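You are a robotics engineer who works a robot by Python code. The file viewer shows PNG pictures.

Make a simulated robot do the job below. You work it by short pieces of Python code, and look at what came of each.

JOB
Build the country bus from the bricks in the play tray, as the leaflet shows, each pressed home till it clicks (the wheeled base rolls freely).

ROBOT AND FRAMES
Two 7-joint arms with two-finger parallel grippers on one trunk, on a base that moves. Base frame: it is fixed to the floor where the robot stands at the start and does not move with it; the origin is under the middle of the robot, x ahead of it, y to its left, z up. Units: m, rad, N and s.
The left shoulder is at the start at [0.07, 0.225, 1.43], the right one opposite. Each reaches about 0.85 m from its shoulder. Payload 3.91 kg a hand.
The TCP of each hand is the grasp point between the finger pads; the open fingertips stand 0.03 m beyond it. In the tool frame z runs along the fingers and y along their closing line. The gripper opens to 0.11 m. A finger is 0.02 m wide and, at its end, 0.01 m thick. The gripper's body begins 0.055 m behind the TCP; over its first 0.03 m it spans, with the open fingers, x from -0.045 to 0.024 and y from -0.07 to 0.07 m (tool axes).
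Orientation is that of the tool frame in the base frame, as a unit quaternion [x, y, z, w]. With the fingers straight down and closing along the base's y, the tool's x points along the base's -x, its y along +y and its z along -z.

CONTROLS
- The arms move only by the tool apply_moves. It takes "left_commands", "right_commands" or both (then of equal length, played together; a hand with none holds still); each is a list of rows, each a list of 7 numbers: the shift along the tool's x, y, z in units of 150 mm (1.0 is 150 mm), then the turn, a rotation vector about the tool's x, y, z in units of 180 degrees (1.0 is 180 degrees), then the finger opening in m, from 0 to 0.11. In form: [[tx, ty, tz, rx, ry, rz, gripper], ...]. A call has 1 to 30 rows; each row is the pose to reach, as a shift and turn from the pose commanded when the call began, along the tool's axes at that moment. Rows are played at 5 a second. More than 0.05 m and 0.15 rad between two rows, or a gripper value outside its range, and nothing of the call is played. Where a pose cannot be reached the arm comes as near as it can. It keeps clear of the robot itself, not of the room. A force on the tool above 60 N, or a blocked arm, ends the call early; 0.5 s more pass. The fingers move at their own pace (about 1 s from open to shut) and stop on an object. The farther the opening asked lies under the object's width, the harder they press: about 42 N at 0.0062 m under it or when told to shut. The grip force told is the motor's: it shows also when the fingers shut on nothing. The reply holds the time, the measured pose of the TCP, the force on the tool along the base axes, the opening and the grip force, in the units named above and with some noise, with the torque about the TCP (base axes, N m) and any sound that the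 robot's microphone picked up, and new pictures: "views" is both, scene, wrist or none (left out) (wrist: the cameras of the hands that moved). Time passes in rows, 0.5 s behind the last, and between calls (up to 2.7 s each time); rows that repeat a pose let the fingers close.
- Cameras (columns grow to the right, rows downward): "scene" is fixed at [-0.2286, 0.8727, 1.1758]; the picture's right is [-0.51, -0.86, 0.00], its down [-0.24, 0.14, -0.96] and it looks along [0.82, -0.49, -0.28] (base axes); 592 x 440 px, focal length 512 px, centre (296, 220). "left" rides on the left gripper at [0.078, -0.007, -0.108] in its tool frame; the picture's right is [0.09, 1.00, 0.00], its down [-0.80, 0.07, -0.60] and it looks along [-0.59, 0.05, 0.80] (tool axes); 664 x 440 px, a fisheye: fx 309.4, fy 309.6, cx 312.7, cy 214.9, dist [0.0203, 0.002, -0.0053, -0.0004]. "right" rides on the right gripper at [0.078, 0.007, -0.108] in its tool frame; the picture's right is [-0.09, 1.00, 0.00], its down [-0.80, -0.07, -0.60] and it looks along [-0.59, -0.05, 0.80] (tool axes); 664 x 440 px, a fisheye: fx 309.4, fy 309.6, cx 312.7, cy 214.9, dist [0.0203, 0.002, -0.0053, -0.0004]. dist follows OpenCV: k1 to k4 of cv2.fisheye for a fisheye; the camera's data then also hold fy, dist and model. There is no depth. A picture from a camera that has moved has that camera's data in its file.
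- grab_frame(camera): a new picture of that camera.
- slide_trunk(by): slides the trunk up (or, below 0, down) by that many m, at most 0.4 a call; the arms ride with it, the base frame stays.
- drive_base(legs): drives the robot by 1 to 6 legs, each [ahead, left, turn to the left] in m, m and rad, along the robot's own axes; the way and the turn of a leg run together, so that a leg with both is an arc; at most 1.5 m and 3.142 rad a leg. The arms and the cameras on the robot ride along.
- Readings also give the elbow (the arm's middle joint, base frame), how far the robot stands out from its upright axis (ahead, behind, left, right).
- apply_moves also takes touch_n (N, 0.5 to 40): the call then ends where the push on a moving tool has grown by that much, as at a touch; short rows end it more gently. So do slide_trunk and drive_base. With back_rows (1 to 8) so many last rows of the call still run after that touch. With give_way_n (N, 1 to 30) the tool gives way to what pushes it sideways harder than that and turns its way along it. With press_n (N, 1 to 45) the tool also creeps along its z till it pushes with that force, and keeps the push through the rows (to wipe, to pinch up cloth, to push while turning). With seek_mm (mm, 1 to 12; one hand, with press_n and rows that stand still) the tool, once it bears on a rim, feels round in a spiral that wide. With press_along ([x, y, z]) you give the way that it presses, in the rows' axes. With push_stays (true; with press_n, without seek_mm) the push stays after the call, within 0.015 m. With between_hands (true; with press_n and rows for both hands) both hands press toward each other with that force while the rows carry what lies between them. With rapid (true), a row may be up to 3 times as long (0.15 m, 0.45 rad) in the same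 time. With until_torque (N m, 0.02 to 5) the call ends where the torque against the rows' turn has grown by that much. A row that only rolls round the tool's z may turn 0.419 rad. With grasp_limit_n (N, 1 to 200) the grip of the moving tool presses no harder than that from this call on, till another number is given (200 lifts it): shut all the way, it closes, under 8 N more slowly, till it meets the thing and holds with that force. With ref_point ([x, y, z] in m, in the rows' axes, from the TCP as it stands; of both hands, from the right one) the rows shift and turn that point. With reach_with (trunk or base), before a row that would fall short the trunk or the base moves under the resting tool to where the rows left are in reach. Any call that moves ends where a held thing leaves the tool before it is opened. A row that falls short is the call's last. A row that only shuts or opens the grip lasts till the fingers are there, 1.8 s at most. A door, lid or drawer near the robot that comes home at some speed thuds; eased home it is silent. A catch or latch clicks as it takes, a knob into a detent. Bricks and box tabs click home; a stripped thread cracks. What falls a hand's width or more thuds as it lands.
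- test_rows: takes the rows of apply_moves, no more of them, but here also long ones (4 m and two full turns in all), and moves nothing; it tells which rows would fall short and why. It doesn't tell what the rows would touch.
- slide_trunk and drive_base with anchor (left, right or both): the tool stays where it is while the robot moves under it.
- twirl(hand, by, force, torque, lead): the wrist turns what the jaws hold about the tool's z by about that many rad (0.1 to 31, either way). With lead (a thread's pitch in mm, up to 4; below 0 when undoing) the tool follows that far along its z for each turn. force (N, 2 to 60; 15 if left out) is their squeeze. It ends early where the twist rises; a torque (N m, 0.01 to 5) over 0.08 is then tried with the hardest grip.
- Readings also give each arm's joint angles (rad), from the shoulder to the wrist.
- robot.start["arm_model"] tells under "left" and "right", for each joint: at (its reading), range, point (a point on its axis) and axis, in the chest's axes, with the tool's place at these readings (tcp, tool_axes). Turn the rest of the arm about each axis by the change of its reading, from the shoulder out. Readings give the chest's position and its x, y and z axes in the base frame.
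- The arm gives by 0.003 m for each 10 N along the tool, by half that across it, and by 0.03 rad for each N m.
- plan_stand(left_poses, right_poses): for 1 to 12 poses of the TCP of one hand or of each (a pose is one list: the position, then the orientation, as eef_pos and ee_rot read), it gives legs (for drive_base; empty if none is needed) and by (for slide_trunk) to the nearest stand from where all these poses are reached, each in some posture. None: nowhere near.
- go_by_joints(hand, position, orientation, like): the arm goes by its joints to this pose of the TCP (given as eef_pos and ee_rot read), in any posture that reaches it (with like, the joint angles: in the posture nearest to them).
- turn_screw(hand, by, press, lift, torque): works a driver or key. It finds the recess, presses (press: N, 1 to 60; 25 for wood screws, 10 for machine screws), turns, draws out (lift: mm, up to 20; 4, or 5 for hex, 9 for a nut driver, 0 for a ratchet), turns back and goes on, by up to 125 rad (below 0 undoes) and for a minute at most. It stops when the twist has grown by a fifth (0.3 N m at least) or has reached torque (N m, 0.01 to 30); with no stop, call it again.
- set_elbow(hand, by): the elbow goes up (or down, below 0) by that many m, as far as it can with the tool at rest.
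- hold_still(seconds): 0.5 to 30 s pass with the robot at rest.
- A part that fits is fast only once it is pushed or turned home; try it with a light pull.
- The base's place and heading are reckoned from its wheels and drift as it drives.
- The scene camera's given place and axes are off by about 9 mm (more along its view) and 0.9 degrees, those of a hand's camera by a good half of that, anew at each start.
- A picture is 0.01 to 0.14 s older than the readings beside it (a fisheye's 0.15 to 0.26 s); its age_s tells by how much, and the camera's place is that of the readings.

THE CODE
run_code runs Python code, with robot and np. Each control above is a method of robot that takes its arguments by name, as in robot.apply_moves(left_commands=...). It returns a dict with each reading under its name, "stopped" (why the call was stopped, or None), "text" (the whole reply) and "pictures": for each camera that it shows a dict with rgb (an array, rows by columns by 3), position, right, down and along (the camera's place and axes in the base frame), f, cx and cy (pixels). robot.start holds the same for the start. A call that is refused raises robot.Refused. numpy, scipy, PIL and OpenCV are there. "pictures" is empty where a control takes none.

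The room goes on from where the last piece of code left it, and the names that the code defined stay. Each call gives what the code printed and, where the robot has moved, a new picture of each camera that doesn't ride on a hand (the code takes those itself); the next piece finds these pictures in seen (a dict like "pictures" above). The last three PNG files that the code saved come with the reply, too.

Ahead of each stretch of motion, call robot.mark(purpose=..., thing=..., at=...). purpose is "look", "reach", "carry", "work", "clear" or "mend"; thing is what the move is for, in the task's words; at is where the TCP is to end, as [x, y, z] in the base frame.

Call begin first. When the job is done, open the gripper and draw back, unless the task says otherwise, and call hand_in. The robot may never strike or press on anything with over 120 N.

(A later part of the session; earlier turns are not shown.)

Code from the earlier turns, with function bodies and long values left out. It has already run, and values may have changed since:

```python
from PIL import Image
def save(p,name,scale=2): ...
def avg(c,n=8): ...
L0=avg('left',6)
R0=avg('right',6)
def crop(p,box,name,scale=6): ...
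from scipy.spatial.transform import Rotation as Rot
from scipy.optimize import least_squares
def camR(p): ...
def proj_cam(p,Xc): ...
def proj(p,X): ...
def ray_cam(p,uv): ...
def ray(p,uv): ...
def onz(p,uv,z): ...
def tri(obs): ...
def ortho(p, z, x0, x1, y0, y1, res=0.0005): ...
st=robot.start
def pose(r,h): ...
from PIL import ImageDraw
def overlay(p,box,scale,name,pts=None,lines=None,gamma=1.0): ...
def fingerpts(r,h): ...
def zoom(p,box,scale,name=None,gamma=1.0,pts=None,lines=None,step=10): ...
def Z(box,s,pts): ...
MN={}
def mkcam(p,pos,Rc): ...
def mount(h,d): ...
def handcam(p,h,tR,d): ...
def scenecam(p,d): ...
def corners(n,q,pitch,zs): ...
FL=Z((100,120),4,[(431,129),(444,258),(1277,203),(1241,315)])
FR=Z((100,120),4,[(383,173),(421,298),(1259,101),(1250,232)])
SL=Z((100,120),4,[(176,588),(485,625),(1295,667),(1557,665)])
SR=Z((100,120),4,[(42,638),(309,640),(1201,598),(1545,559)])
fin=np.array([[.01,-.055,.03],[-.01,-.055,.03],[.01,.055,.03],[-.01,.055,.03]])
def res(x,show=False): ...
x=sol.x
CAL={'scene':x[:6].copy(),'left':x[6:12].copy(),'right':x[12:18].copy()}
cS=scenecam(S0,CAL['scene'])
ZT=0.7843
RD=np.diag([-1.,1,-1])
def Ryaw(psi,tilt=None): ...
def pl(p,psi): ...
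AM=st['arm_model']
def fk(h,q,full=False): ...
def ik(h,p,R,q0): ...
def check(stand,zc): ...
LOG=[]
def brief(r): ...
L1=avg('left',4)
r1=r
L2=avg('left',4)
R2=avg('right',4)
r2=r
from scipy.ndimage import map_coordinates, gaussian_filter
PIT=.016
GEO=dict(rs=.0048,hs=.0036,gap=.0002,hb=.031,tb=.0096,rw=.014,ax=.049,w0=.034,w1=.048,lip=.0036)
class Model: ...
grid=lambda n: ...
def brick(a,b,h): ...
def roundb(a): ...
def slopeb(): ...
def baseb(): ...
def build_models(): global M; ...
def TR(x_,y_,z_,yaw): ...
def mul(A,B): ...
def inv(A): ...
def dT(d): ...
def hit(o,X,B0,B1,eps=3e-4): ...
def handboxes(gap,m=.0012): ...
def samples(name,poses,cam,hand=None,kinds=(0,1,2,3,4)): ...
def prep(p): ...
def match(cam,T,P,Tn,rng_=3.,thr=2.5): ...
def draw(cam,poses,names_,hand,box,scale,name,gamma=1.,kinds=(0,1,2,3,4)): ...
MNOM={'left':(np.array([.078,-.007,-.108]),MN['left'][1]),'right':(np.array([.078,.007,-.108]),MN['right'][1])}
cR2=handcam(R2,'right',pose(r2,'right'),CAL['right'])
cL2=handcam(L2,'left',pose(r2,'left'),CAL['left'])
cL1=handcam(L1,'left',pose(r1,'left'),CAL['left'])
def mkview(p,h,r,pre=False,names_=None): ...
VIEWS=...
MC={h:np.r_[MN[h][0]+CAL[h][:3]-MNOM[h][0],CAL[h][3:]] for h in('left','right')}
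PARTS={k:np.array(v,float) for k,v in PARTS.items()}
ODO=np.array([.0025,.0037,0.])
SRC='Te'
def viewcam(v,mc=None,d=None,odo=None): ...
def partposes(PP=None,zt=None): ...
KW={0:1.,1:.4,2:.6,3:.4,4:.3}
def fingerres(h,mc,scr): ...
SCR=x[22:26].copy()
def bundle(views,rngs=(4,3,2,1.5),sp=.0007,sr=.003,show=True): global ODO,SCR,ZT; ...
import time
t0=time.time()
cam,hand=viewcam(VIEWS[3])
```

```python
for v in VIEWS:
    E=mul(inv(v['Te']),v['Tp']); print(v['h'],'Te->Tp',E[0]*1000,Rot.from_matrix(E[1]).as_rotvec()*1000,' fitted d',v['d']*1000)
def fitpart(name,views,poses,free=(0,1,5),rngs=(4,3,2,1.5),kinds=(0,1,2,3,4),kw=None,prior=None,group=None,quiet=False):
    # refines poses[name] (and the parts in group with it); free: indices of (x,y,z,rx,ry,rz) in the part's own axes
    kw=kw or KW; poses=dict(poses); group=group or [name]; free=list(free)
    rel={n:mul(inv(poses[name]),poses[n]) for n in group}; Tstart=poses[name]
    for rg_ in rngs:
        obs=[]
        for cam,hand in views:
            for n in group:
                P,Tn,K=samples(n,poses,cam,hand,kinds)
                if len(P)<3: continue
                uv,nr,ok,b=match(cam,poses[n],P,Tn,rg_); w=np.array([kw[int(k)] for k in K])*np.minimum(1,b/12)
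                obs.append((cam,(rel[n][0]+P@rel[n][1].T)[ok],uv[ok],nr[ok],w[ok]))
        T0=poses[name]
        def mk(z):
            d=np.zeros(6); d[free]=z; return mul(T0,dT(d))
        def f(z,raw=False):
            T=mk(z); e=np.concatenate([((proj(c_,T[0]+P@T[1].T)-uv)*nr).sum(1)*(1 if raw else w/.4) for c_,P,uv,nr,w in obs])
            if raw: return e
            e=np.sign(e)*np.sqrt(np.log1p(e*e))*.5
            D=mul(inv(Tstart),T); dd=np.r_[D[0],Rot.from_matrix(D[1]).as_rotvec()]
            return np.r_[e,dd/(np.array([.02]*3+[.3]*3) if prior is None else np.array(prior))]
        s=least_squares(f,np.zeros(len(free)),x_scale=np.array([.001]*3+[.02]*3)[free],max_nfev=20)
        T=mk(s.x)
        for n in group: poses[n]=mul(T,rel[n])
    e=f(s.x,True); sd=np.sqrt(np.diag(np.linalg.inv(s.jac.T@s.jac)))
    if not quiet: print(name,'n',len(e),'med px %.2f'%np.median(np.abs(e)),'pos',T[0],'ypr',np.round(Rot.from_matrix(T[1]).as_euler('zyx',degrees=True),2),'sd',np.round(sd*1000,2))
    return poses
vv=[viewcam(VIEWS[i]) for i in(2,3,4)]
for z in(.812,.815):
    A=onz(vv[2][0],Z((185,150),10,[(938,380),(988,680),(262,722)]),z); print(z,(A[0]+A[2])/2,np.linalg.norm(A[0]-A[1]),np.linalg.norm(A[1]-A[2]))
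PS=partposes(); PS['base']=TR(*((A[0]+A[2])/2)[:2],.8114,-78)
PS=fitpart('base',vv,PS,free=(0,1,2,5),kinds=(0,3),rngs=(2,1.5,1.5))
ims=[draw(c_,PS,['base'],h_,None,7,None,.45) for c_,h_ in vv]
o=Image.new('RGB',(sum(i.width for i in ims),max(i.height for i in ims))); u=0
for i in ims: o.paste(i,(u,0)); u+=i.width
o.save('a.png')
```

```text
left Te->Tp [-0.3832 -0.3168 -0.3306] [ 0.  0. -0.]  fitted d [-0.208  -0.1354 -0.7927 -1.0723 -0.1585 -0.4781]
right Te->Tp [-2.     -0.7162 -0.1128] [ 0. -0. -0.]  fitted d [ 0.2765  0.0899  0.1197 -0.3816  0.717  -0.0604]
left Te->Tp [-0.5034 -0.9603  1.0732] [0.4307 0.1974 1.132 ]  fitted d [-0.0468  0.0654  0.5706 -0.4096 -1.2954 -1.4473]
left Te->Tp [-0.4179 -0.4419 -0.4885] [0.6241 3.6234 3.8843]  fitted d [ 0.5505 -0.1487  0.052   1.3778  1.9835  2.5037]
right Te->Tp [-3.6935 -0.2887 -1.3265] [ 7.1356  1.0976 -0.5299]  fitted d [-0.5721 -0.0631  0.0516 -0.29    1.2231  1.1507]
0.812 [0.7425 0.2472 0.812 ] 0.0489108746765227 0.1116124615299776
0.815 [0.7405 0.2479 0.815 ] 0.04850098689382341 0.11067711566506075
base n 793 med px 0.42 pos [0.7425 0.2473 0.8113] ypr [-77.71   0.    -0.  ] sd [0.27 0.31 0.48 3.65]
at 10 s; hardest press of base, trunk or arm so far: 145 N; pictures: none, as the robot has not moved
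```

```python
import copy
bak=(copy.deepcopy(MC),copy.deepcopy(PARTS),ZT,ODO.copy(),[v['d'].copy() for v in VIEWS])
for v in VIEWS:
    D=mul(inv(v['Tp']),mul(v['Te'],dT(v['d']))); v['d']=np.r_[D[0],Rot.from_matrix(D[1]).as_rotvec()]
SRC='Tp'
bundle(VIEWS,rngs=(1.5,1.5))
o=Image.open('a.png'); print(o.size); o.resize((o.width*3//4,o.height*3//4)).save('b.png')
```

```text
left 1332 med px 0.23 d [-0.1197 -0.4492 -0.6223] [0.6459 0.9841 0.0144]
right 1051 med px 0.25 d [0.4781 0.0877 0.1751] [ 0.7966  1.0152 -0.2929]
left 1301 med px 0.23 d [-0.1955  0.4674 -0.4913] [-0.7549 -0.4541 -2.2487]
left 1040 med px 0.23 d [-0.1927  0.1757  0.3152] [ 1.6961 -0.6102 -2.0626]
right 1192 med px 0.20 d [ 0.2124 -0.066   0.6251] [-4.5432  1.4517  0.5667]
cost 269.73992712249094 MC {'left': array([-0.0004, -0.0015, -0.002 ,  0.0014,  0.0078, -0.0015]), 'right': array([-0.0078,  0.0035,  0.0016,  0.0086, -0.0029, -0.0048])} ZT 0.781707597089539 ODO [0.004  0.0031 0.    ]
(2121, 665)
at 10 s; hardest press of base, trunk or arm so far: 145 N; pictures: b.png
```

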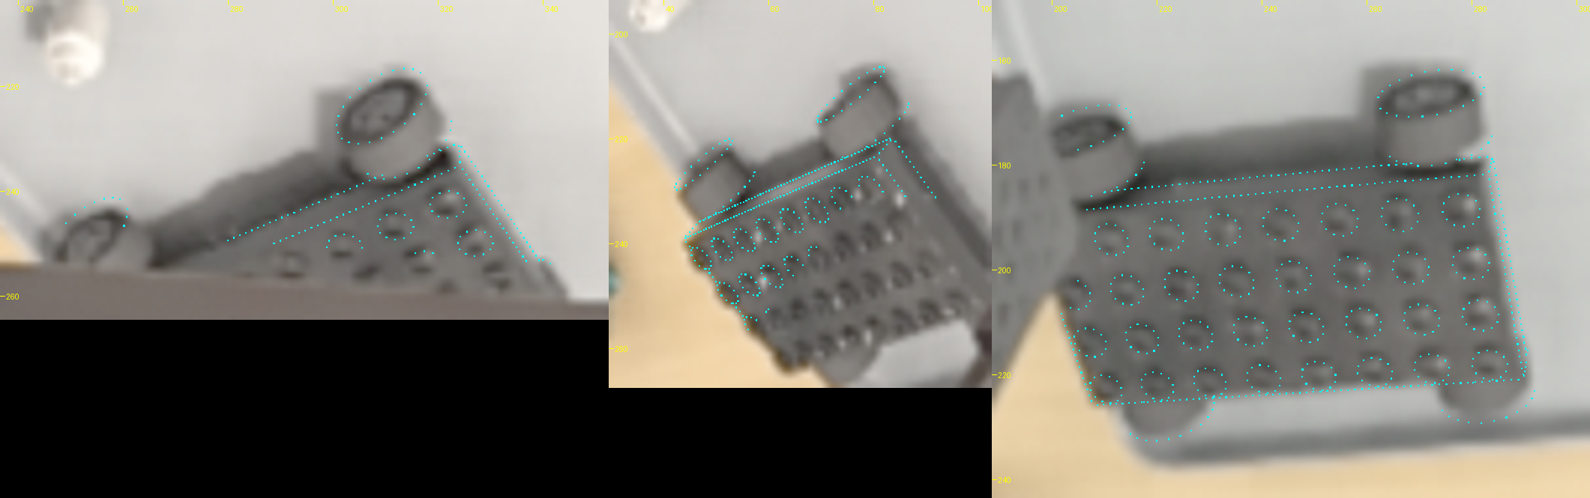

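```python
from scipy.spatial.transform import Slerp
def blend(A,B,a): return A[0]+a*(B[0]-A[0]),A[1]@Rot.from_rotvec(a*Rot.from_matrix(A[1].T@B[1]).as_rotvec()).as_matrix()
def vec(T): return np.r_[T[0],Rot.from_matrix(T[1]).as_rotvec()]
def addTa(v):
    old=mul(v[SRC],dT(v['d'])) if SRC in v else None
    v['Ta']=blend(v['Te'],v['Tp'],.5)
    if old is not None: v['d']=vec(mul(inv(v['Ta']),old))
    return v
for v in VIEWS: addTa(v)
SRC='Ta'
bundle(VIEWS,rngs=(1.5,),sp=.0005,sr=.002)
CMD={'left':mul(VIEWS[3]['Ta'],dT(VIEWS[3]['d'])),'right':mul(VIEWS[4]['Ta'],dT(VIEWS[4]['d']))}
GAP={'left':.11,'right':.11}
def path(h,wps,vmax=.04,wmax=.135,round_=.03,n=None,start=None):
    """wps: list of (pos,R,gap). Returns list of (pos,R,gap), one for each row, eased in and out with rounded corners."""
    S_=start or CMD[h]; W=[(S_[0],S_[1],GAP[h])]+[(np.array(a,float),b,c) for a,b,c in wps]
    R0_=W[0][1]; V=np.array([np.r_[a,Rot.from_matrix(R0_.T@b).as_rotvec(),c] for a,b,c in W])
    cost=lambda d:np.maximum(np.maximum(np.linalg.norm(d[...,:3],axis=-1)/vmax,np.linalg.norm(d[...,3:6],axis=-1)/wmax),np.abs(d[...,6])/.03)
    pts=[V[0]]
    for i in range(1,len(V)-1):
        la=np.linalg.norm(V[i,:3]-V[i-1,:3])+1e-9; lb=np.linalg.norm(V[i+1,:3]-V[i,:3])+1e-9
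        a=V[i]+(V[i-1]-V[i])*min(.5,round_/la); b=V[i]+(V[i+1]-V[i])*min(.5,round_/lb)
        pts+=[(1-s)**2*a+2*s*(1-s)*V[i]+s*s*b for s in np.linspace(0,1,12)]
    pts.append(V[-1]); pts=np.array(pts); s=np.r_[0,np.cumsum(cost(np.diff(pts,axis=0))+1e-9)]
    N=n or max(2,int(np.ceil(s[-1]+2.0))); tt=(np.arange(N)+.5); vel=np.minimum(1,np.minimum(tt,N-tt)/2.0); u=np.cumsum(vel)/vel.sum()*s[-1]
    O=np.array([np.interp(u,s,pts[:,k]) for k in range(7)]).T
    return [(o_[:3],R0_@Rot.from_rotvec(o_[3:6]).as_matrix(),o_[6]) for o_ in O]
def torows(h,pth):
    t,R=CMD[h]; return [[*map(float,R.T@(a-t)/.15),*map(float,Rot.from_matrix(R.T@b).as_rotvec()/np.pi),float(np.clip(c,0,.11))] for a,b,c in pth]
def test(**pp):
    r=robot.test_rows(**{h+'_commands':torows(h,p) for h,p in pp.items()}); print(r['text']); return r
LAST={}
def play(pp,alpha=.3,**kw):
    r=robot.apply_moves(**{h+'_commands':torows(h,p) for h,p in pp.items()},**kw); LOG.append(r); LAST['r']=r
    for h,p in pp.items():
        GAP[h]=p[-1][2]; Tm=pose(r,h); Tt=(p[-1][0],p[-1][1]); e=Tm[0]-Tt[0]
        print(h,'rows',len(p),'err mm',np.round(e*1000,1),'mrad',np.round(Rot.from_matrix(Tm[1]@Tt[1].T).as_rotvec()*1000,1))
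        CMD[h]=Tm if (r['stopped'] or np.linalg.norm(e)>.006) else blend(Tt,Tm,alpha)
    brief(r)
    for l in r['text'].split('\n'):
        if not l.startswith(('left_','right_','time','trunk travel','robot x','stands out','chest axes','hardest press','stops so far')): print('  |',l)
    return r
print('pink',onz(cS,[(306,213),(256,200),(375,197)],ZT-.003))
pR=path('right',[((.7425,.2473,1.02),Ryaw(102.3),.09)])
test(right=pR)
Rb=np.array(r2['chest axes']).T; c=np.array(r2['chest position']); q=np.array(r2['right_joint angles'])
for a,b,_ in pR[::3]:
    q,e=ik('right',Rb.T@(a-c),Rb.T@b,q); print(np.round(q,2),round(e,4),fk('right',q,True)[2][3])
```

```text
left 1333 med px 0.23 d [-0.078  -0.2083 -0.5196] [0.0177 0.0225 0.1471]
right 1051 med px 0.25 d [0.2796 0.0267 0.1081] [ 0.3041  0.6552 -0.1013]
left 1301 med px 0.24 d [-0.1186  0.2421  0.0507] [-0.647  -0.7416 -1.403 ]
left 1040 med px 0.23 d [ 0.1593 -0.0569  0.1839] [1.31   0.6391 0.1712]
right 1193 med px 0.20 d [-0.1871 -0.0012  0.1758] [-1.7702  0.5077  0.7717]
cost 267.9988441100995 MC {'left': array([-0.0004, -0.0015, -0.0021,  0.0021,  0.007 , -0.0011]), 'right': array([-0.0078,  0.0036,  0.0016,  0.0087, -0.004 , -0.0045])} ZT 0.7815243227081453 ODO [ 0.0033  0.0029 -0.0001]
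pink [[ 0.8815  0.1406  0.7785]
 [ 1.0725  0.1927  0.7785]
 [ 0.9216 -0.1347  0.7785]]
right hand would fall short: row 2, 3, 4, 5, 6, 7, 8, 9, 10, 11, 12, 13, 14 (row 2: the arm would meet the robot's body; short by 0.009 m and 0.07 rad; another posture of the arm reaches the last pose; with reach_with the robot looks for a place from which the rows are in reach)
[ 0.3  -0.16 -0.48  1.54 -0.03 -1.93  0.49] 0.0 [ 0.1692 -0.1705 -0.2762]
[ 0.35 -0.18 -0.34  1.44 -0.2  -1.88  0.17] 0.0 [ 0.1844 -0.1684 -0.2695]
[ 0.44 -0.18 -0.2   1.3  -0.39 -1.81 -0.16] 0.0 [ 0.2091 -0.1714 -0.2578]
[ 0.57 -0.14 -0.09  1.1  -0.56 -1.72 -0.47] 0.0 [ 0.2419 -0.1832 -0.2391]
[ 0.72 -0.08 -0.07  0.85 -0.69 -1.59 -0.76] 0.0 [ 0.2782 -0.2027 -0.2106]
at 10 s; hardest press of base, trunk or arm so far: 145 N; pictures: scene
```

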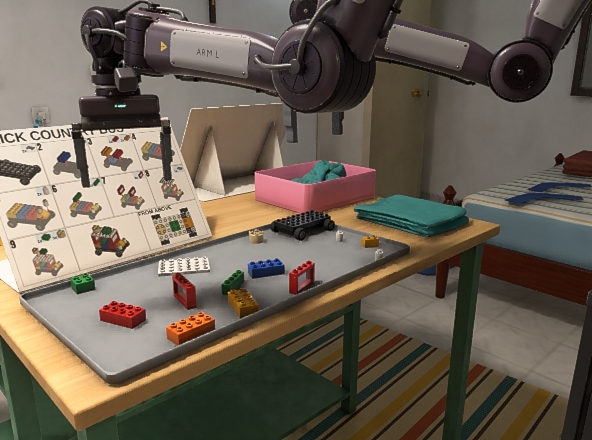

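```python
def fkfast(h,q):
    m=AMN[h]; R=np.eye(3); t=np.zeros(3); P=np.zeros((7,3)); A=np.zeros((7,3))
    for i in range(7):
        P[i]=R@m['p'][i]+t; A[i]=R@m['a'][i]; K=m['K'][i]; an=q[i]-m['at'][i]
        Ri=np.eye(3)+np.sin(an)*K+(1-np.cos(an))*K@K; t=t+R@(m['p'][i]-Ri@m['p'][i]); R=R@Ri
    return R@m['tcp']+t,R@m['T'],P,A
AMN={}
for h in AM:
    a=np.array(AM[h]['axis'],float); a/=np.linalg.norm(a,axis=1,keepdims=True); U,_,Vt=np.linalg.svd(np.array(AM[h]['tool_axes']).T)
    AMN[h]=dict(a=a,p=np.array(AM[h]['point']),at=np.array(AM[h]['at']),tcp=np.array(AM[h]['tcp']),T=U@Vt,rg=np.array(AM[h]['range']),K=[np.array([[0,-v[2],v[1]],[v[2],0,-v[0]],[-v[1],v[0],0]]) for v in a])
def jac(h,q):
    t,R,P,A=fkfast(h,q); return t,R,P,np.r_[np.cross(A,t-P).T,A.T]
def ikn(h,p,R,q,it=30):
    q=q.copy()
    for i in range(it):
        t,B,P,J=jac(h,q); e=np.r_[p-t,Rot.from_matrix(R@B.T).as_rotvec()]
        if np.linalg.norm(e)<1e-6: break
        dq=J.T@np.linalg.solve(J@J.T+1e-5*np.eye(6),e); q+=dq*min(1,.3/np.abs(dq).max())
    return q,np.linalg.norm(e)
def manifold(h,p,R,q0):
    q,e=ikn(h,p,R,q0,100); out=[]
    if e>1e-3: return np.zeros((0,11))
    for sg in(-1,1):
        qq=q.copy(); prev=None; o=[]
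        for i in range(140):
            t,B,P,J=jac(h,qq); nv=np.linalg.svd(J)[2][-1]
            nv*= (sg*np.sign(nv[4]) if prev is None else np.sign(nv@prev)); prev=nv
            rg=AMN[h]['rg']; o.append(np.r_[qq,P[3],np.minimum(qq-rg[:,0],rg[:,1]-qq).min()]); qq,_=ikn(h,p,R,qq+.05*nv,5)
        out+= o[::-1] if sg<0 else o[1:]
    return np.array(out)
for zc in(1.43,1.31):
  for nm,p,psi in(('hover',(.7425,.2473,zc-.41),102.3),('base',(.7425,.2473,.83),102.3),('bus',(.61,.325,.84),102.3)):
    cc=c.copy(); cc[2]=zc
    o=manifold('right',Rb.T@(np.array(p)-cc),Rb.T@Ryaw(psi),np.array([.6,-.1,-.4,1.1,0,-1.6,-1]))
    print(zc,nm); o=o[o[:,10]>0] if len(o) else o; print(np.round(o[::7],2))
```

```text
1.43 hover
[[ 1.59 -0.02 -2.56  0.8  -0.76  0.65  1.08  0.37 -0.21 -0.01  0.01]
 [ 1.52  0.   -2.38  0.71 -0.94  0.55  0.89  0.36 -0.22 -0.03  0.18]
 [ 1.45  0.01 -2.19  0.6  -1.1   0.43  0.72  0.36 -0.22 -0.05  0.37]
 [ 1.39  0.   -1.99  0.49 -1.21  0.27  0.56  0.36 -0.21 -0.06  0.25]
 [ 1.33 -0.01 -1.77  0.38 -1.29  0.09  0.41  0.36 -0.2  -0.07  0.17]
 [ 1.29 -0.03 -1.54  0.29 -1.33 -0.11  0.28  0.35 -0.2  -0.08  0.14]
 [ 1.26 -0.02 -1.3   0.26 -1.34 -0.34  0.18  0.35 -0.2  -0.09  0.13]
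 [ 1.22  0.   -1.06  0.27 -1.34 -0.57  0.09  0.35 -0.21 -0.09  0.13]
 [ 1.16  0.03 -0.82  0.32 -1.32 -0.8   0.01  0.35 -0.22 -0.11  0.15]
 [ 1.08  0.03 -0.59  0.39 -1.29 -1.02 -0.08  0.34 -0.23 -0.13  0.18]
 [ 0.99  0.02 -0.37  0.48 -1.23 -1.23 -0.19  0.33 -0.23 -0.15  0.24]
 [ 0.9  -0.01 -0.2   0.59 -1.11 -1.4  -0.35  0.31 -0.22 -0.17  0.35]
 [ 0.81 -0.04 -0.1   0.71 -0.94 -1.52 -0.55  0.3  -0.21 -0.19  0.36]
 [ 0.74 -0.07 -0.07  0.82 -0.71 -1.58 -0.78  0.28 -0.2  -0.21  0.33]
 [ 0.69 -0.09 -0.08  0.89 -0.46 -1.61 -1.    0.27 -0.2  -0.22  0.31]
 [ 0.67 -0.11 -0.12  0.93 -0.2  -1.62 -1.23  0.27 -0.19 -0.22  0.3 ]
 [ 0.66 -0.12 -0.16  0.94  0.06 -1.62 -1.45  0.26 -0.19 -0.22  0.28]
 [ 0.67 -0.14 -0.19  0.92  0.33 -1.62 -1.67  0.27 -0.18 -0.22  0.26]
 [ 0.7  -0.16 -0.21  0.86  0.58 -1.6  -1.9   0.27 -0.17 -0.21  0.24]
 [ 0.75 -0.2  -0.19  0.77  0.82 -1.56 -2.13  0.28 -0.16 -0.2   0.2 ]
 [ 0.82 -0.26 -0.12  0.66  1.03 -1.47 -2.34  0.29 -0.15 -0.18  0.15]
 [ 0.9  -0.31  0.04  0.54  1.17 -1.33 -2.52  0.3  -0.14 -0.16  0.09]
 [ 0.99 -0.35  0.25  0.44  1.25 -1.15 -2.65  0.31 -0.13 -0.14  0.05]
 [ 1.07 -0.37  0.49  0.36  1.3  -0.95 -2.75  0.32 -0.13 -0.12  0.04]
 [ 1.15 -0.36  0.73  0.3   1.32 -0.73 -2.83  0.33 -0.13 -0.1   0.04]
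 [ 1.21 -0.35  0.98  0.26  1.34 -0.51 -2.91  0.34 -0.14 -0.09  0.05]
 [ 1.25 -0.33  1.23  0.25  1.34 -0.29 -2.99  0.34 -0.15 -0.08  0.01]]
1.43 base
[]
1.43 bus
[[ 0.92 -0.32 -1.64  0.05 -0.98 -0.16  0.33  0.29 -0.12 -0.17  0.02]
 [ 0.93 -0.26 -1.62  0.16 -0.98 -0.2   0.36  0.29 -0.13 -0.17  0.12]
 [ 0.9  -0.2  -1.39  0.24 -0.97 -0.4   0.23  0.29 -0.15 -0.18  0.2 ]
 [ 0.84 -0.14 -1.17  0.33 -0.93 -0.6   0.1   0.29 -0.17 -0.19  0.26]
 [ 0.77 -0.1  -0.96  0.42 -0.86 -0.79 -0.06  0.28 -0.18 -0.21  0.3 ]
 [ 0.68 -0.09 -0.78  0.51 -0.76 -0.95 -0.24  0.26 -0.19 -0.22  0.31]
 [ 0.59 -0.09 -0.63  0.6  -0.61 -1.07 -0.46  0.24 -0.19 -0.24  0.31]
 [ 0.51 -0.12 -0.52  0.68 -0.41 -1.16 -0.69  0.23 -0.18 -0.25  0.28]
 [ 0.46 -0.16 -0.45  0.72 -0.2  -1.2  -0.94  0.21 -0.17 -0.26  0.24]
 [ 0.42 -0.21 -0.39  0.73  0.04 -1.21 -1.18  0.2  -0.16 -0.26  0.2 ]
 [ 0.42 -0.27 -0.32  0.71  0.26 -1.19 -1.43  0.2  -0.14 -0.25  0.14]
 [ 0.44 -0.33 -0.22  0.66  0.47 -1.14 -1.67  0.2  -0.13 -0.25  0.07]
 [ 0.9  -0.4   1.08  0.04  0.97 -0.19 -2.58  0.29 -0.13 -0.17  0.  ]]
1.31 hover
[[ 1.59 -0.02 -2.56  0.8  -0.76  0.65  1.08  0.37 -0.21 -0.01  0.01]
 [ 1.52  0.   -2.38  0.71 -0.94  0.55  0.89  0.36 -0.22 -0.03  0.18]
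 [ 1.45  0.01 -2.19  0.6  -1.1   0.43  0.72  0.36 -0.22 -0.05  0.37]
 [ 1.39  0.   -1.99  0.49 -1.21  0.27  0.56  0.36 -0.21 -0.06  0.25]
 [ 1.33 -0.01 -1.77  0.38 -1.29  0.09  0.41  0.36 -0.2  -0.07  0.17]
 [ 1.29 -0.03 -1.54  0.29 -1.33 -0.11  0.28  0.35 -0.2  -0.08  0.14]
 [ 1.26 -0.02 -1.3   0.26 -1.34 -0.34  0.18  0.35 -0.2  -0.09  0.13]
 [ 1.22  0.   -1.06  0.27 -1.34 -0.57  0.09  0.35 -0.21 -0.09  0.13]
 [ 1.16  0.03 -0.82  0.32 -1.32 -0.8   0.01  0.35 -0.22 -0.11  0.15]
 [ 1.08  0.03 -0.59  0.39 -1.29 -1.02 -0.08  0.34 -0.23 -0.13  0.18]
 [ 0.99  0.02 -0.37  0.48 -1.23 -1.23 -0.19  0.33 -0.23 -0.15  0.24]
 [ 0.9  -0.01 -0.2   0.59 -1.11 -1.4  -0.35  0.31 -0.22 -0.17  0.35]
 [ 0.81 -0.04 -0.1   0.71 -0.94 -1.52 -0.55  0.3  -0.21 -0.19  0.36]
 [ 0.74 -0.07 -0.07  0.82 -0.71 -1.58 -0.78  0.28 -0.2  -0.21  0.33]
 [ 0.69 -0.09 -0.08  0.89 -0.46 -1.61 -1.    0.27 -0.2  -0.22  0.31]
 [ 0.67 -0.11 -0.12  0.93 -0.2  -1.62 -1.23  0.27 -0.19 -0.22  0.3 ]
 [ 0.66 -0.12 -0.16  0.94  0.06 -1.62 -1.45  0.26 -0.19 -0.22  0.28]
 [ 0.67 -0.14 -0.19  0.92  0.33 -1.62 -1.67  0.27 -0.18 -0.22  0.26]
 [ 0.7  -0.16 -0.21  0.86  0.58 -1.6  -1.9   0.27 -0.17 -0.21  0.24]
 [ 0.75 -0.2  -0.19  0.77  0.82 -1.56 -2.13  0.28 -0.16 -0.2   0.2 ]
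 [ 0.82 -0.26 -0.12  0.66  1.03 -1.47 -2.34  0.29 -0.15 -0.18  0.15]
 [ 0.9  -0.31  0.04  0.54  1.17 -1.33 -2.52  0.3  -0.14 -0.16  0.09]
 [ 0.99 -0.35  0.25  0.44  1.25 -1.15 -2.65  0.31 -0.13 -0.14  0.05]
 [ 1.07 -0.37  0.49  0.36  1.3  -0.95 -2.75  0.32 -0.13 -0.12  0.04]
 [ 1.15 -0.36  0.73  0.3   1.32 -0.73 -2.83  0.33 -0.13 -0.1   0.04]
 [ 1.21 -0.35  0.98  0.26  1.34 -0.51 -2.91  0.34 -0.14 -0.09  0.05]
 [ 1.25 -0.33  1.23  0.25  1.34 -0.29 -2.99  0.34 -0.15 -0.08  0.01]]
1.31 base
[[ 0.7  -0.11 -0.15  0.68 -0.12 -1.4  -1.29  0.27 -0.19 -0.21  0.3 ]
 [ 0.7  -0.14 -0.13  0.68  0.14 -1.4  -1.53  0.27 -0.18 -0.21  0.26]
 [ 0.72 -0.19 -0.1   0.63  0.38 -1.37 -1.76  0.28 -0.17 -0.21  0.21]
 [ 0.78 -0.24 -0.02  0.54  0.6  -1.3  -1.99  0.28 -0.16 -0.19  0.17]
 [ 0.86 -0.28  0.11  0.41  0.77 -1.19 -2.18  0.3  -0.15 -0.17  0.12]
 [ 0.97 -0.29  0.29  0.25  0.88 -1.04 -2.31  0.32 -0.15 -0.15  0.11]
 [ 1.1  -0.07 -0.61  0.07 -0.9  -0.9  -0.46  0.34 -0.2  -0.12  0.03]
 [ 0.98 -0.02 -0.47  0.28 -0.86 -1.07 -0.51  0.32 -0.21 -0.15  0.25]
 [ 0.87 -0.02 -0.32  0.44 -0.74 -1.22 -0.66  0.31 -0.22 -0.18  0.38]
 [ 0.79 -0.04 -0.22  0.57 -0.55 -1.33 -0.86  0.29 -0.21 -0.2   0.36]
 [ 0.73 -0.07 -0.17  0.65 -0.32 -1.38 -1.09  0.28 -0.2  -0.21  0.33]
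 [ 0.7  -0.11 -0.15  0.68 -0.07 -1.4  -1.33  0.27 -0.19 -0.21  0.29]
 [ 0.7  -0.15 -0.13  0.67  0.18 -1.4  -1.57  0.27 -0.18 -0.21  0.25]
 [ 0.73 -0.2  -0.09  0.62  0.42 -1.36 -1.8   0.28 -0.17 -0.2   0.21]
 [ 0.79 -0.24 -0.    0.52  0.63 -1.29 -2.02  0.29 -0.16 -0.19  0.16]
 [ 0.88 -0.28  0.14  0.39  0.8  -1.17 -2.2   0.3  -0.15 -0.17  0.12]
 [ 0.99 -0.29  0.32  0.22  0.89 -1.01 -2.32  0.32 -0.15 -0.14  0.11]
 [ 1.09 -0.07 -0.61  0.07 -0.9  -0.9  -0.45  0.34 -0.2  -0.12  0.04]
 [ 0.98 -0.02 -0.46  0.29 -0.86 -1.07 -0.51  0.32 -0.21 -0.15  0.25]
 [ 0.87 -0.02 -0.31  0.45 -0.74 -1.22 -0.66  0.31 -0.22 -0.18  0.38]
 [ 0.79 -0.04 -0.22  0.57 -0.55 -1.33 -0.87  0.29 -0.21 -0.2   0.36]
 [ 0.73 -0.08 -0.17  0.65 -0.32 -1.38 -1.1   0.28 -0.2  -0.21  0.33]]
1.31 bus
[[ 1.6  -0.14 -2.56  1.17 -0.62  0.38  1.47  0.36 -0.17 -0.01  0.  ]
 [ 1.52 -0.06 -2.38  1.13 -0.81  0.28  1.3   0.36 -0.2  -0.03  0.19]
 [ 1.43  0.01 -2.18  1.08 -0.97  0.15  1.15  0.36 -0.21 -0.05  0.39]
 [ 1.32  0.06 -1.97  1.03 -1.1  -0.    1.    0.35 -0.23 -0.08  0.36]
 [ 1.21  0.09 -1.74  0.98 -1.21 -0.18  0.88  0.35 -0.23 -0.11  0.25]
 [ 1.1   0.1  -1.52  0.94 -1.3  -0.37  0.76  0.33 -0.24 -0.13  0.17]
 [ 0.99  0.09 -1.29  0.91 -1.36 -0.57  0.65  0.32 -0.24 -0.16  0.11]
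 [ 0.89  0.07 -1.05  0.88 -1.4  -0.78  0.55  0.3  -0.23 -0.18  0.07]
 [ 0.79  0.03 -0.83  0.87 -1.42 -0.99  0.43  0.29 -0.22 -0.2   0.05]
 [ 0.69 -0.02 -0.61  0.88 -1.4  -1.2   0.3   0.27 -0.21 -0.22  0.07]
 [ 0.6  -0.08 -0.43  0.93 -1.31 -1.38  0.12  0.25 -0.2  -0.24  0.15]
 [ 0.51 -0.12 -0.32  1.01 -1.15 -1.5  -0.11  0.23 -0.19 -0.25  0.29]
 [ 0.44 -0.14 -0.29  1.1  -0.92 -1.56 -0.34  0.21 -0.18 -0.26  0.27]
 [ 0.38 -0.14 -0.31  1.16 -0.68 -1.59 -0.57  0.19 -0.18 -0.27  0.26]
 [ 0.35 -0.15 -0.34  1.21 -0.42 -1.6  -0.8   0.18 -0.18 -0.27  0.25]
 [ 0.33 -0.15 -0.39  1.23 -0.15 -1.6  -1.02  0.18 -0.18 -0.27  0.25]
 [ 0.32 -0.16 -0.43  1.23  0.12 -1.6  -1.24  0.18 -0.17 -0.27  0.24]
 [ 0.33 -0.17 -0.48  1.21  0.38 -1.6  -1.46  0.18 -0.17 -0.27  0.23]
 [ 0.35 -0.2  -0.5   1.17  0.64 -1.59 -1.69  0.18 -0.16 -0.27  0.2 ]
 [ 0.38 -0.24 -0.51  1.1   0.89 -1.57 -1.92  0.19 -0.15 -0.26  0.16]
 [ 0.42 -0.3  -0.47  1.02  1.12 -1.51 -2.15  0.2  -0.13 -0.25  0.1 ]
 [ 0.46 -0.39 -0.36  0.94  1.29 -1.41 -2.38  0.2  -0.11 -0.24  0.01]]
at 10 s; hardest press of base, trunk or arm so far: 145 N; pictures: none, as the robot has not moved
```

```python
QB=np.array([1.35,.05,-2.0,1.0,-1.1,0,1.0])
def bestB(h,p,R,zc):
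    cc=c.copy(); cc[2]=zc; q0=QB.copy()
    ps=np.degrees(np.arctan2(*(Rb.T@R@RD)[1::-1,0]))
    if h=='right': q0[6]=2.5-np.radians(ps%360 if ps<-60 else ps)
    else: q0[6]=2.5+np.radians(ps if ps<60 else ps-360)
    o=manifold(h,Rb.T@(np.array(p)-cc),Rb.T@R,q0)
    if len(o)==0: return None
    o=o[(o[:,0]>.8)&(o[:,2]<-.5)]
    return o[np.argmax(o[:,10])] if len(o) else None
T_={'right':[('base',(.7425,.2473,.83),102),('basehov',(.7425,.2473,.91),102),('tan',(.734,.3745,.815),102),('slope',(.585,.173,.815),160),('wh2',(.502,.217,.82),102),('wh2hov',(.502,.217,.90),102),('bus',(.61,.30,.845),102),('lamp',(.61,.28,.845),12),('lamp',(.61,.28,.845),192),('top',(.60,.38,.96),102)],
 'left':[('blue',(.561,.444,.815),-11),('yel',(.452,.546,.815),-97),('yelhov',(.452,.546,.91),-97),('g22',(.665,.753,.815),-83),('plate',(.667,.568,.812),-108),('win1',(.472,.42,.83),-153),('win1',(.472,.42,.83),27),('bus',(.605,.33,.845),-78),('top',(.605,.33,.96),-78)]}
for zc in(1.31,1.28):
    for h in T_:
        for nm,p,psi in T_[h]:
            o=bestB(h,p,Ryaw(psi),zc); print(zc,h,nm,psi,None if o is None else np.round(o,2))
```

```text
1.31 right base 102 [ 1.24 -0.17 -2.53  0.26 -0.88  0.7   0.84  0.34 -0.17 -0.11  0.03]
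1.31 right basehov 102 [ 1.49  0.03 -2.21  0.66 -1.09  0.44  0.75  0.36 -0.22 -0.04  0.36]
1.31 right tan 102 None
1.31 right slope 160 [ 1.35  0.52 -2.07  1.47 -0.95 -0.13 -0.06  0.33 -0.36 -0.07  0.5 ]
1.31 right wh2 102 [ 1.33  0.45 -2.08  1.68 -0.98 -0.27  1.2   0.33 -0.34 -0.07  0.48]
1.31 right wh2hov 102 [ 1.6   0.46 -2.14  1.89 -1.03 -0.13  1.37  0.34 -0.35 -0.    0.43]
1.31 right bus 102 [ 1.42  0.11 -2.11  1.17 -1.01  0.08  1.11  0.36 -0.24 -0.05  0.45]
1.31 right lamp 12 [ 1.36  0.21 -1.99  1.21 -1.08 -0.02  2.6   0.35 -0.27 -0.07  0.39]
1.31 right lamp 192 [ 1.41  0.18 -2.09  1.23 -1.02  0.04 -0.49  0.36 -0.27 -0.06  0.45]
1.31 right top 102 [ 1.66 -0.07 -2.07  1.18 -1.13  0.29  1.27  0.36 -0.19  0.02  0.34]
1.31 left blue -11 [ 1.34  0.32 -2.07  1.29 -0.97 -0.04  2.18  0.35  0.3  -0.07  0.49]
1.31 left yel -97 [ 1.3   0.81 -2.04  1.7  -0.93 -0.26  0.52  0.27  0.43 -0.07  0.53]
1.31 left yelhov -97 [ 1.63  0.88 -2.16  1.93 -1.06 -0.13  0.69  0.27  0.44  0.    0.41]
1.31 left g22 -83 None
1.31 left plate -108 [ 1.24  0.07 -2.22  0.38 -0.97  0.45  0.05  0.35  0.23 -0.11  0.34]
1.31 left win1 -153 [ 1.38  0.44 -2.1   1.68 -0.98 -0.22 -0.08  0.34  0.33 -0.06  0.47]
1.31 left win1 27 [ 0.97  0.55 -1.54  1.62 -1.29 -0.51  2.83  0.29  0.36 -0.15  0.17]
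1.31 left bus -78 [ 1.34 -0.03 -2.01  0.99 -1.09  0.05  1.09  0.36  0.19 -0.07  0.37]
1.31 left top -78 [ 1.73  0.   -2.16  1.31 -1.04  0.31  1.35  0.36  0.21  0.04  0.4 ]
1.28 right base 102 [ 1.31 -0.1  -2.25  0.34 -1.07  0.5   0.65  0.35 -0.18 -0.09  0.3 ]
1.28 right basehov 102 [ 1.57  0.06 -2.21  0.75 -1.11  0.45  0.79  0.37 -0.23 -0.01  0.35]
1.28 right tan 102 None
1.28 right slope 160 [ 1.42  0.55 -2.08  1.55 -1.   -0.1  -0.01  0.33 -0.37 -0.05  0.47]
1.28 right wh2 102 [ 1.43  0.45 -2.11  1.77 -1.   -0.22  1.27  0.34 -0.34 -0.05  0.45]
1.28 right wh2hov 102 [ 1.7   0.46 -2.16  1.96 -1.04 -0.06  1.43  0.34 -0.35  0.03  0.41]
1.28 right bus 102 [ 1.5   0.14 -2.11  1.25 -1.03  0.11  1.15  0.36 -0.25 -0.03  0.43]
1.28 right lamp 12 [ 1.44  0.23 -1.99  1.29 -1.11  0.01  2.64  0.36 -0.28 -0.05  0.36]
1.28 right lamp 192 [ 1.51  0.2  -2.11  1.31 -1.02  0.09 -0.43  0.36 -0.27 -0.03  0.44]
1.28 right top 102 [ 1.75 -0.06 -2.09  1.24 -1.12  0.35  1.32  0.36 -0.19  0.04  0.34]
1.28 left blue -11 [ 1.44  0.34 -2.11  1.38 -0.99 -0.01  2.25  0.35  0.31 -0.05  0.46]
1.28 left yel -97 [ 1.4   0.84 -2.08  1.78 -0.97 -0.22  0.58  0.27  0.43 -0.04  0.48]
1.28 left yelhov -97 [ 1.74  0.89 -2.19  1.99 -1.09 -0.08  0.73  0.27  0.44  0.03  0.38]
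1.28 left g22 -83 None
1.28 left plate -108 [ 1.33  0.18 -2.12  0.57 -1.03  0.34  0.04  0.35  0.26 -0.08  0.43]
1.28 left win1 -153 [ 1.46  0.46 -2.1   1.76 -1.02 -0.19 -0.03  0.34  0.34 -0.04  0.45]
1.28 left win1 27 [ 1.01  0.56 -1.51  1.69 -1.37 -0.48  2.91  0.29  0.37 -0.14  0.09]
1.28 left bus -78 [ 1.45 -0.02 -2.07  1.09 -1.08  0.12  1.18  0.36  0.2  -0.04  0.38]
1.28 left top -78 [ 1.81  0.01 -2.15  1.36 -1.05  0.36  1.38  0.36  0.21  0.06  0.41]
at 10 s; hardest press of base, trunk or arm so far: 145 N; pictures: none, as the robot has not moved
```

```python
def goj(h,p,psi,zc=None):
    rr=LOG[-1]; zc=rr['chest position'][2]
    o=bestB(h,p,Ryaw(psi),zc); print('like',np.round(o,2))
    P_=pl(p,psi)
    r=robot.go_by_joints(hand=h,position=P_[:3],orientation=P_[3:],like=[float(v) for v in o[:7]]); LOG.append(r); LAST['r']=r
    CMD[h]=(np.array(p,float),Ryaw(psi)); print(r['text']); return r
o=bestB('right',(.7425,.2473,1.08),Ryaw(102.3),1.4314); q0=np.array(r2['right_joint angles'])
for s in np.linspace(0,1,9):
    t,R,P,_=fkfast('right',q0+s*(o[:7]-q0)); print(s,c+Rb@t,P[3],np.degrees(np.arccos(-R[2,2])).round())
robot.mark(purpose='reach',thing='wheeled base',at=[.7425,.2473,1.08])
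r=goj('right',(.7425,.2473,1.08),102.3)
```

```text
0.0 [0.5653 0.3309 1.0635] [ 0.1648 -0.1721 -0.2781] 3.0
0.125 [0.6063 0.4159 1.0908] [ 0.2079 -0.1772 -0.2597] 19.0
0.25 [0.6153 0.4937 1.1086] [ 0.2471 -0.1829 -0.2351] 35.0
0.375 [0.6044 0.5454 1.1015] [ 0.2817 -0.1894 -0.2049] 42.0
0.5 [0.5955 0.5562 1.0698] [ 0.3112 -0.1968 -0.17  ] 42.0
0.625 [0.6072 0.5209 1.0305] [ 0.3348 -0.2052 -0.1309] 34.0
0.75 [0.6437 0.4463 1.0085] [ 0.3521 -0.2144 -0.0885] 22.0
0.875 [0.6945 0.3485 1.0233] [ 0.3626 -0.2247 -0.0437] 10.0
1.0 [0.7425 0.2473 1.08  ] [ 0.3657 -0.2357  0.0027] 1.0
like [ 1.62  0.08 -2.22  0.81 -1.12  0.47  0.8   0.37 -0.24  0.    0.35]
time: 13.8
left_eef_pos: [0.5672, 0.6838, 1.0178]
left_ee_rot: [0.088, 0.996, -0.005, -0.014]
left_ft_force: [0.4, 0.6, 0.8]
left_torque: [-0.02, 0.01, -0.04]
left_finger_gap: 0.1099
left_gripper_force: 0.0
left_joint angles: [0.346, 0.106, 0.176, 1.393, 0.141, -1.792, -0.721]
left_elbow: [0.2597, 0.5375, 1.1555]
right_eef_pos: [0.7428, 0.2469, 1.0797]
right_ee_rot: [0.779, -0.627, 0.002, -0.004]
right_ft_force: [-0.3, -0.6, 0.2]
right_torque: [0.01, 0.01, 0.05]
right_finger_gap: 0.11
right_gripper_force: 0.1
right_joint angles: [1.607, 0.126, -2.129, 0.852, -1.159, 0.386, 0.784]
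right_elbow: [0.5375, 0.0784, 1.4303]
the right upper arm leant on something, up to 9 N
trunk travel left (down, up): [-0.926, 0.014]
robot x, y, heading: [0.1225, 0.2448, 0.198]
stands out: [0.675, 0.268, 0.411, 0.326]
chest position: [0.1109, 0.2441, 1.431]
chest axes: [[0.9801, 0.1985, 0.0101], [-0.1985, 0.9801, -0.0007], [-0.01, -0.0013, 0.9999]]
hardest press of base, trunk or arm so far: 145 N
stops so far: 1
at 14 s; hardest press of base, trunk or arm so far: 145 N; pictures: scene
```

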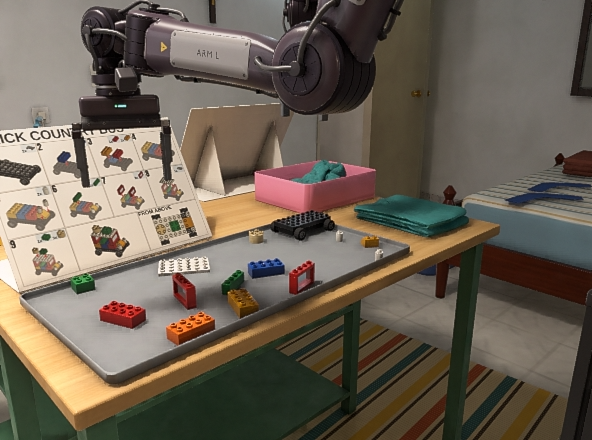

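```python
def snap(h,r=None,n=3,names_=None):
    r=r or LOG[-1]; p=avg(h,n); v=mkview(p,h,r,False,names_); v['Ta']=blend(v['Te'],v['Tp'],.5); prep(p); return v
VIEWS.append(snap('right'))
c=np.array(r['chest position']); Rb=np.array(r['chest axes']).T
tg=(.54,.55,1.10)
o=bestB('left',tg,Ryaw(-11),1.431); q0=np.array(r['left_joint angles']); print(o)
for s in np.linspace(0,1,9):
    t,R,P,_=fkfast('left',q0+s*(o[:7]-q0)); print(s,c+Rb@t,P[3],np.degrees(np.arccos(-R[2,2])).round())
save(VIEWS[-1]['p'],'a.png')
```

```text
[ 1.8336  0.6925 -2.189   1.7167 -1.1063  0.1486  2.1719  0.301   0.4008
  0.0537  0.3598]
0.0 [0.5643 0.6805 1.0209] [ 0.1857  0.2578 -0.2722] 2.0
0.125 [0.695  0.6473 1.1379] [ 0.2331  0.2736 -0.2431] 26.0
0.25 [0.7773 0.5628 1.2503] [ 0.2721  0.2896 -0.2065] 49.0
0.375 [0.8049 0.4536 1.3169] [ 0.3017  0.306  -0.1645] 64.0
0.5 [0.7897 0.3615 1.3171] [ 0.3214  0.3233 -0.1193] 67.0
0.625 [0.75   0.3238 1.2621] [ 0.3309  0.3415 -0.073 ] 58.0
0.75 [0.6962 0.3554 1.1858] [ 0.3304  0.3607 -0.0273] 41.0
0.875 [0.6277 0.4423 1.1247] [0.3201 0.3806 0.0155] 21.0
1.0 [0.54   0.55   1.1001] [0.301  0.4008 0.0537] 1.0
at 14 s; hardest press of base, trunk or arm so far: 145 N; pictures: a.png
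```

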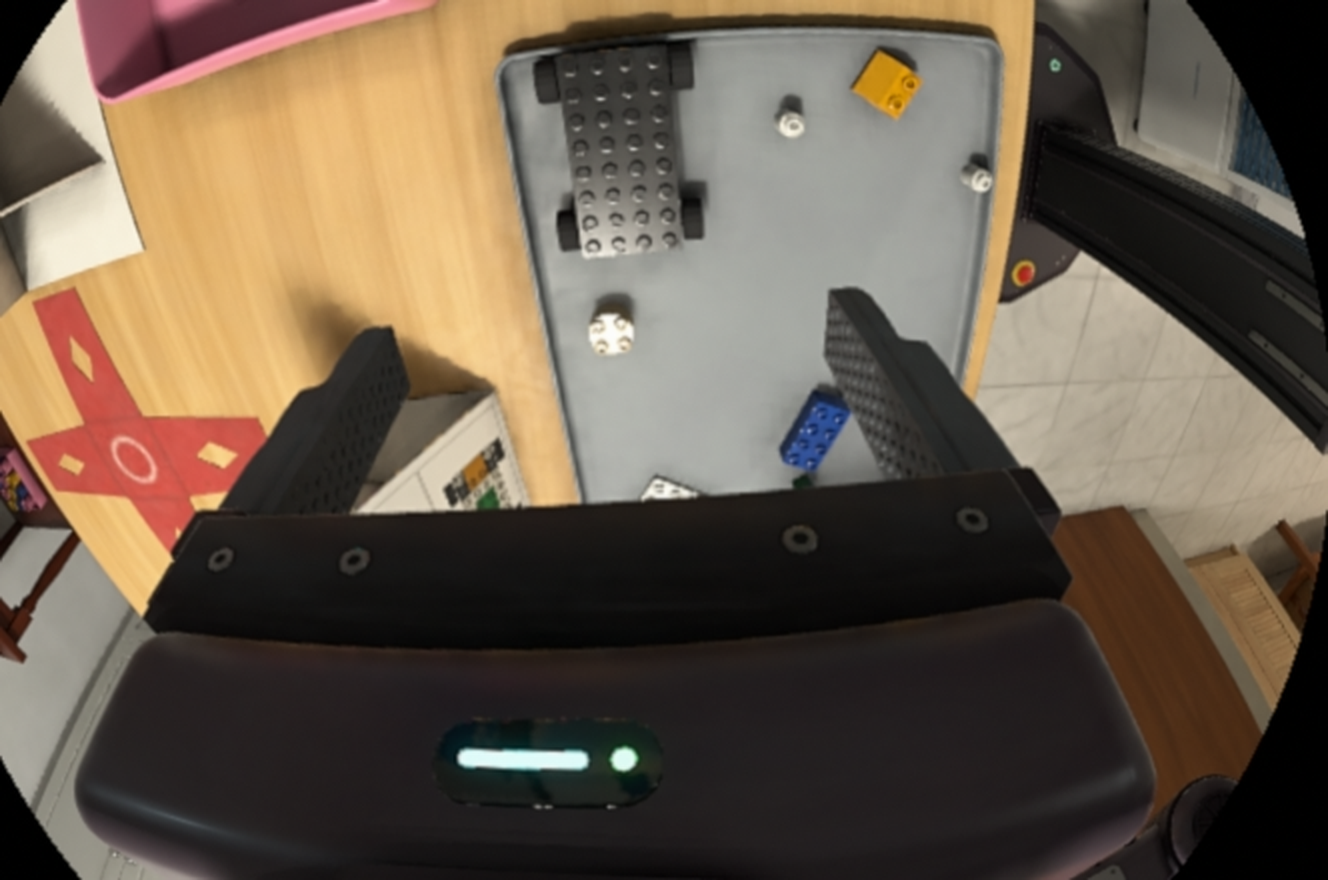

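```python
q0=np.array(r['left_joint angles']); t,R,P,_=fkfast('left',q0)
o=manifold('left',t,R,q0); k=np.where((o[:,4]<.3)&(o[:,10]>-.3))[0]; print(np.round(o[k][::5],2))
```

```text
[[ 0.74 -0.05  0.94  0.93 -1.76 -2.21  0.67  0.28  0.22 -0.21 -0.3 ]
 [ 0.67 -0.02  0.81  1.   -1.65 -2.08  0.62  0.26  0.23 -0.22 -0.18]
 [ 0.61 -0.    0.71  1.08 -1.5  -1.98  0.52  0.25  0.24 -0.23 -0.03]
 [ 0.56  0.01  0.63  1.15 -1.33 -1.91  0.39  0.24  0.24 -0.24  0.09]
 [ 0.51  0.02  0.57  1.21 -1.16 -1.87  0.25  0.23  0.24 -0.25  0.14]
 [ 0.47  0.02  0.51  1.27 -0.97 -1.84  0.11  0.22  0.24 -0.26  0.16]
 [ 0.43  0.03  0.46  1.31 -0.79 -1.82 -0.03  0.21  0.24 -0.26  0.19]
 [ 0.4   0.04  0.4   1.35 -0.6  -1.81 -0.18  0.2   0.24 -0.27  0.2 ]
 [ 0.37  0.05  0.34  1.37 -0.4  -1.8  -0.32  0.19  0.25 -0.27  0.21]
 [ 0.36  0.07  0.28  1.39 -0.21 -1.79 -0.46  0.19  0.25 -0.27  0.21]
 [ 0.35  0.09  0.22  1.4  -0.02 -1.79 -0.61  0.19  0.25 -0.27  0.22]
 [ 0.35  0.11  0.16  1.39  0.18 -1.79 -0.75  0.19  0.26 -0.27  0.21]]
at 14 s; hardest press of base, trunk or arm so far: 145 N; pictures: none, as the robot has not moved
```

```python
k=np.where((o[:,4]>0)&(o[:,10]>-.3))[0]; print(np.round(o[k][::5],2))
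```

```text
[[ 0.35  0.09  0.21  1.4   0.02 -1.79 -0.64  0.19  0.25 -0.27  0.22]
 [ 0.35  0.11  0.15  1.39  0.22 -1.79 -0.78  0.19  0.26 -0.27  0.21]
 [ 0.36  0.14  0.09  1.37  0.41 -1.8  -0.92  0.19  0.27 -0.27  0.21]
 [ 0.37  0.16  0.03  1.35  0.6  -1.81 -1.06  0.19  0.27 -0.27  0.2 ]
 [ 0.4   0.18 -0.03  1.31  0.79 -1.82 -1.21  0.2   0.28 -0.26  0.18]
 [ 0.43  0.2  -0.09  1.27  0.98 -1.84 -1.35  0.21  0.28 -0.26  0.16]
 [ 0.47  0.23 -0.16  1.21  1.16 -1.87 -1.49  0.22  0.29 -0.25  0.14]
 [ 0.51  0.25 -0.23  1.15  1.33 -1.91 -1.63  0.23  0.29 -0.24  0.09]
 [ 0.56  0.28 -0.32  1.08  1.5  -1.98 -1.75  0.24  0.3  -0.23 -0.03]
 [ 0.61  0.32 -0.43  1.    1.64 -2.07 -1.85  0.24  0.31 -0.22 -0.18]
 [ 0.66  0.37 -0.57  0.94  1.76 -2.2  -1.91  0.25  0.32 -0.21 -0.29]]
at 14 s; hardest press of base, trunk or arm so far: 145 N; pictures: none, as the robot has not moved
```

```python
for tg in((.55,.53,.92),(.58,.54,.93)):
    o=manifold('left',Rb.T@(np.array(tg)-c),Rb.T@Ryaw(-11),np.array([.3,.2,-.3,1.2,-.2,-1.4,0]))
    o=o[(o[:,10]>0)&(o[:,2]<-.1)]; print(tg)
    for qq in o[::7]:
        TT=[fkfast('left',q0+s*(qq[:7]-q0)) for s in np.linspace(0,1,17)]; X=np.array([c+Rb@t[0] for t in TT]); d=X[-1]-X[0]; u=np.clip((X-X[0])@d/(d@d),0,1)
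        print(np.round(qq,2),'dev %.3f minz %.3f tilt %.0f'%(np.linalg.norm(X-X[0]-u[:,None]*d,axis=1).max(),X[:,2].min(),max(np.degrees(np.arccos(-t[1][2,2])) for t in TT)),X[8])
```

```text
(0.55, 0.53, 0.92)
[ 1.55  0.32 -2.55  1.35 -0.6   0.17  2.3   0.35  0.31 -0.02  0.02] dev 0.424 minz 0.920 tilt 60 [0.7762 0.2785 1.176 ]
[ 1.45  0.42 -2.33  1.32 -0.76  0.08  2.15  0.34  0.33 -0.05  0.23] dev 0.385 minz 0.920 tilt 55 [0.7832 0.3376 1.1583]
[ 1.33  0.5  -2.1   1.29 -0.9  -0.03  2.02  0.33  0.35 -0.07  0.46] dev 0.345 minz 0.920 tilt 50 [0.782  0.3945 1.1379]
[ 1.2   0.55 -1.86  1.26 -1.02 -0.15  1.89  0.31  0.36 -0.1   0.44] dev 0.303 minz 0.920 tilt 46 [0.7734 0.4467 1.1157]
[ 1.06  0.57 -1.62  1.23 -1.12 -0.28  1.78  0.29  0.37 -0.13  0.34] dev 0.260 minz 0.920 tilt 41 [0.7582 0.493  1.0923]
[ 0.92  0.57 -1.37  1.2  -1.21 -0.42  1.68  0.28  0.37 -0.15  0.26] dev 0.218 minz 0.920 tilt 35 [0.7378 0.5324 1.0686]
[ 0.78  0.54 -1.12  1.18 -1.28 -0.58  1.57  0.26  0.36 -0.18  0.19] dev 0.177 minz 0.920 tilt 30 [0.7133 0.5647 1.0453]
[ 0.66  0.49 -0.87  1.15 -1.33 -0.75  1.47  0.24  0.35 -0.21  0.13] dev 0.139 minz 0.920 tilt 25 [0.6861 0.5895 1.0236]
[ 0.55  0.41 -0.63  1.14 -1.37 -0.93  1.35  0.23  0.33 -0.23  0.09] dev 0.104 minz 0.920 tilt 19 [0.6579 0.6068 1.0044]
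[ 0.46  0.32 -0.4   1.13 -1.38 -1.11  1.22  0.21  0.31 -0.25  0.08] dev 0.073 minz 0.920 tilt 14 [0.6303 0.6171 0.9888]
[ 0.38  0.22 -0.2   1.15 -1.34 -1.29  1.05  0.19  0.28 -0.26  0.12] dev 0.048 minz 0.920 tilt 10 [0.6055 0.6217 0.9779]
[ 0.14 -0.03 -0.11  1.39  0.32 -1.54 -0.59  0.13  0.21 -0.29  0.37] dev 0.008 minz 0.920 tilt 2 [0.5628 0.6082 0.9663]
[ 0.17 -0.05 -0.14  1.36  0.58 -1.54 -0.82  0.14  0.21 -0.29  0.35] dev 0.009 minz 0.920 tilt 2 [0.565  0.6057 0.9657]
[ 0.2  -0.08 -0.16  1.31  0.83 -1.52 -1.06  0.15  0.2  -0.29  0.32] dev 0.012 minz 0.920 tilt 2 [0.5683 0.6035 0.9648]
[ 0.25 -0.12 -0.13  1.25  1.07 -1.48 -1.3   0.16  0.18 -0.28  0.28] dev 0.017 minz 0.920 tilt 3 [0.5731 0.6023 0.9634]
(0.58, 0.54, 0.93)
[ 1.55  0.29 -2.56  1.24 -0.6   0.26  2.28  0.36  0.3  -0.02  0.01] dev 0.408 minz 0.929 tilt 59 [0.783 0.276 1.165]
[ 1.46  0.37 -2.35  1.21 -0.77  0.17  2.12  0.35  0.32 -0.04  0.22] dev 0.367 minz 0.930 tilt 54 [0.7897 0.3322 1.1481]
[ 1.36  0.44 -2.12  1.17 -0.92  0.06  1.98  0.34  0.33 -0.07  0.45] dev 0.326 minz 0.930 tilt 50 [0.7891 0.3872 1.1285]
[ 1.24  0.49 -1.88  1.13 -1.04 -0.07  1.85  0.32  0.35 -0.09  0.43] dev 0.287 minz 0.930 tilt 45 [0.7814 0.4387 1.1075]
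[ 1.11  0.51 -1.64  1.1  -1.14 -0.21  1.73  0.31  0.35 -0.12  0.33] dev 0.249 minz 0.930 tilt 40 [0.7673 0.4851 1.0856]
[ 0.99  0.51 -1.39  1.06 -1.22 -0.37  1.62  0.29  0.35 -0.14  0.25] dev 0.211 minz 0.930 tilt 35 [0.7481 0.5252 1.0637]
[ 0.86  0.49 -1.14  1.04 -1.28 -0.54  1.52  0.28  0.35 -0.17  0.18] dev 0.173 minz 0.930 tilt 29 [0.7248 0.5586 1.0424]
[ 0.75  0.44 -0.89  1.01 -1.33 -0.72  1.41  0.26  0.34 -0.19  0.14] dev 0.137 minz 0.930 tilt 24 [0.6988 0.585  1.0228]
[ 0.65  0.38 -0.65  1.   -1.36 -0.9   1.29  0.25  0.32 -0.21  0.11] dev 0.104 minz 0.930 tilt 19 [0.6715 0.6043 1.0056]
[ 0.56  0.3  -0.42  1.   -1.36 -1.1   1.16  0.24  0.3  -0.23  0.11] dev 0.074 minz 0.930 tilt 14 [0.6445 0.617  0.9917]
[ 0.48  0.21 -0.21  1.03 -1.3  -1.28  0.99  0.22  0.28 -0.25  0.16] dev 0.049 minz 0.930 tilt 9 [0.6199 0.6238 0.9821]
[ 0.26 -0.04 -0.11  1.27  0.43 -1.54 -0.71  0.16  0.21 -0.28  0.36] dev 0.007 minz 0.930 tilt 2 [0.5781 0.6108 0.972 ]
[ 0.29 -0.07 -0.13  1.23  0.69 -1.53 -0.94  0.17  0.2  -0.28  0.33] dev 0.009 minz 0.930 tilt 2 [0.5809 0.6084 0.9709]
[ 0.33 -0.11 -0.11  1.17  0.93 -1.49 -1.18  0.18  0.19 -0.27  0.29] dev 0.013 minz 0.930 tilt 3 [0.5851 0.6069 0.9695]
at 14 s; hardest press of base, trunk or arm so far: 145 N; pictures: none, as the robot has not moved
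```

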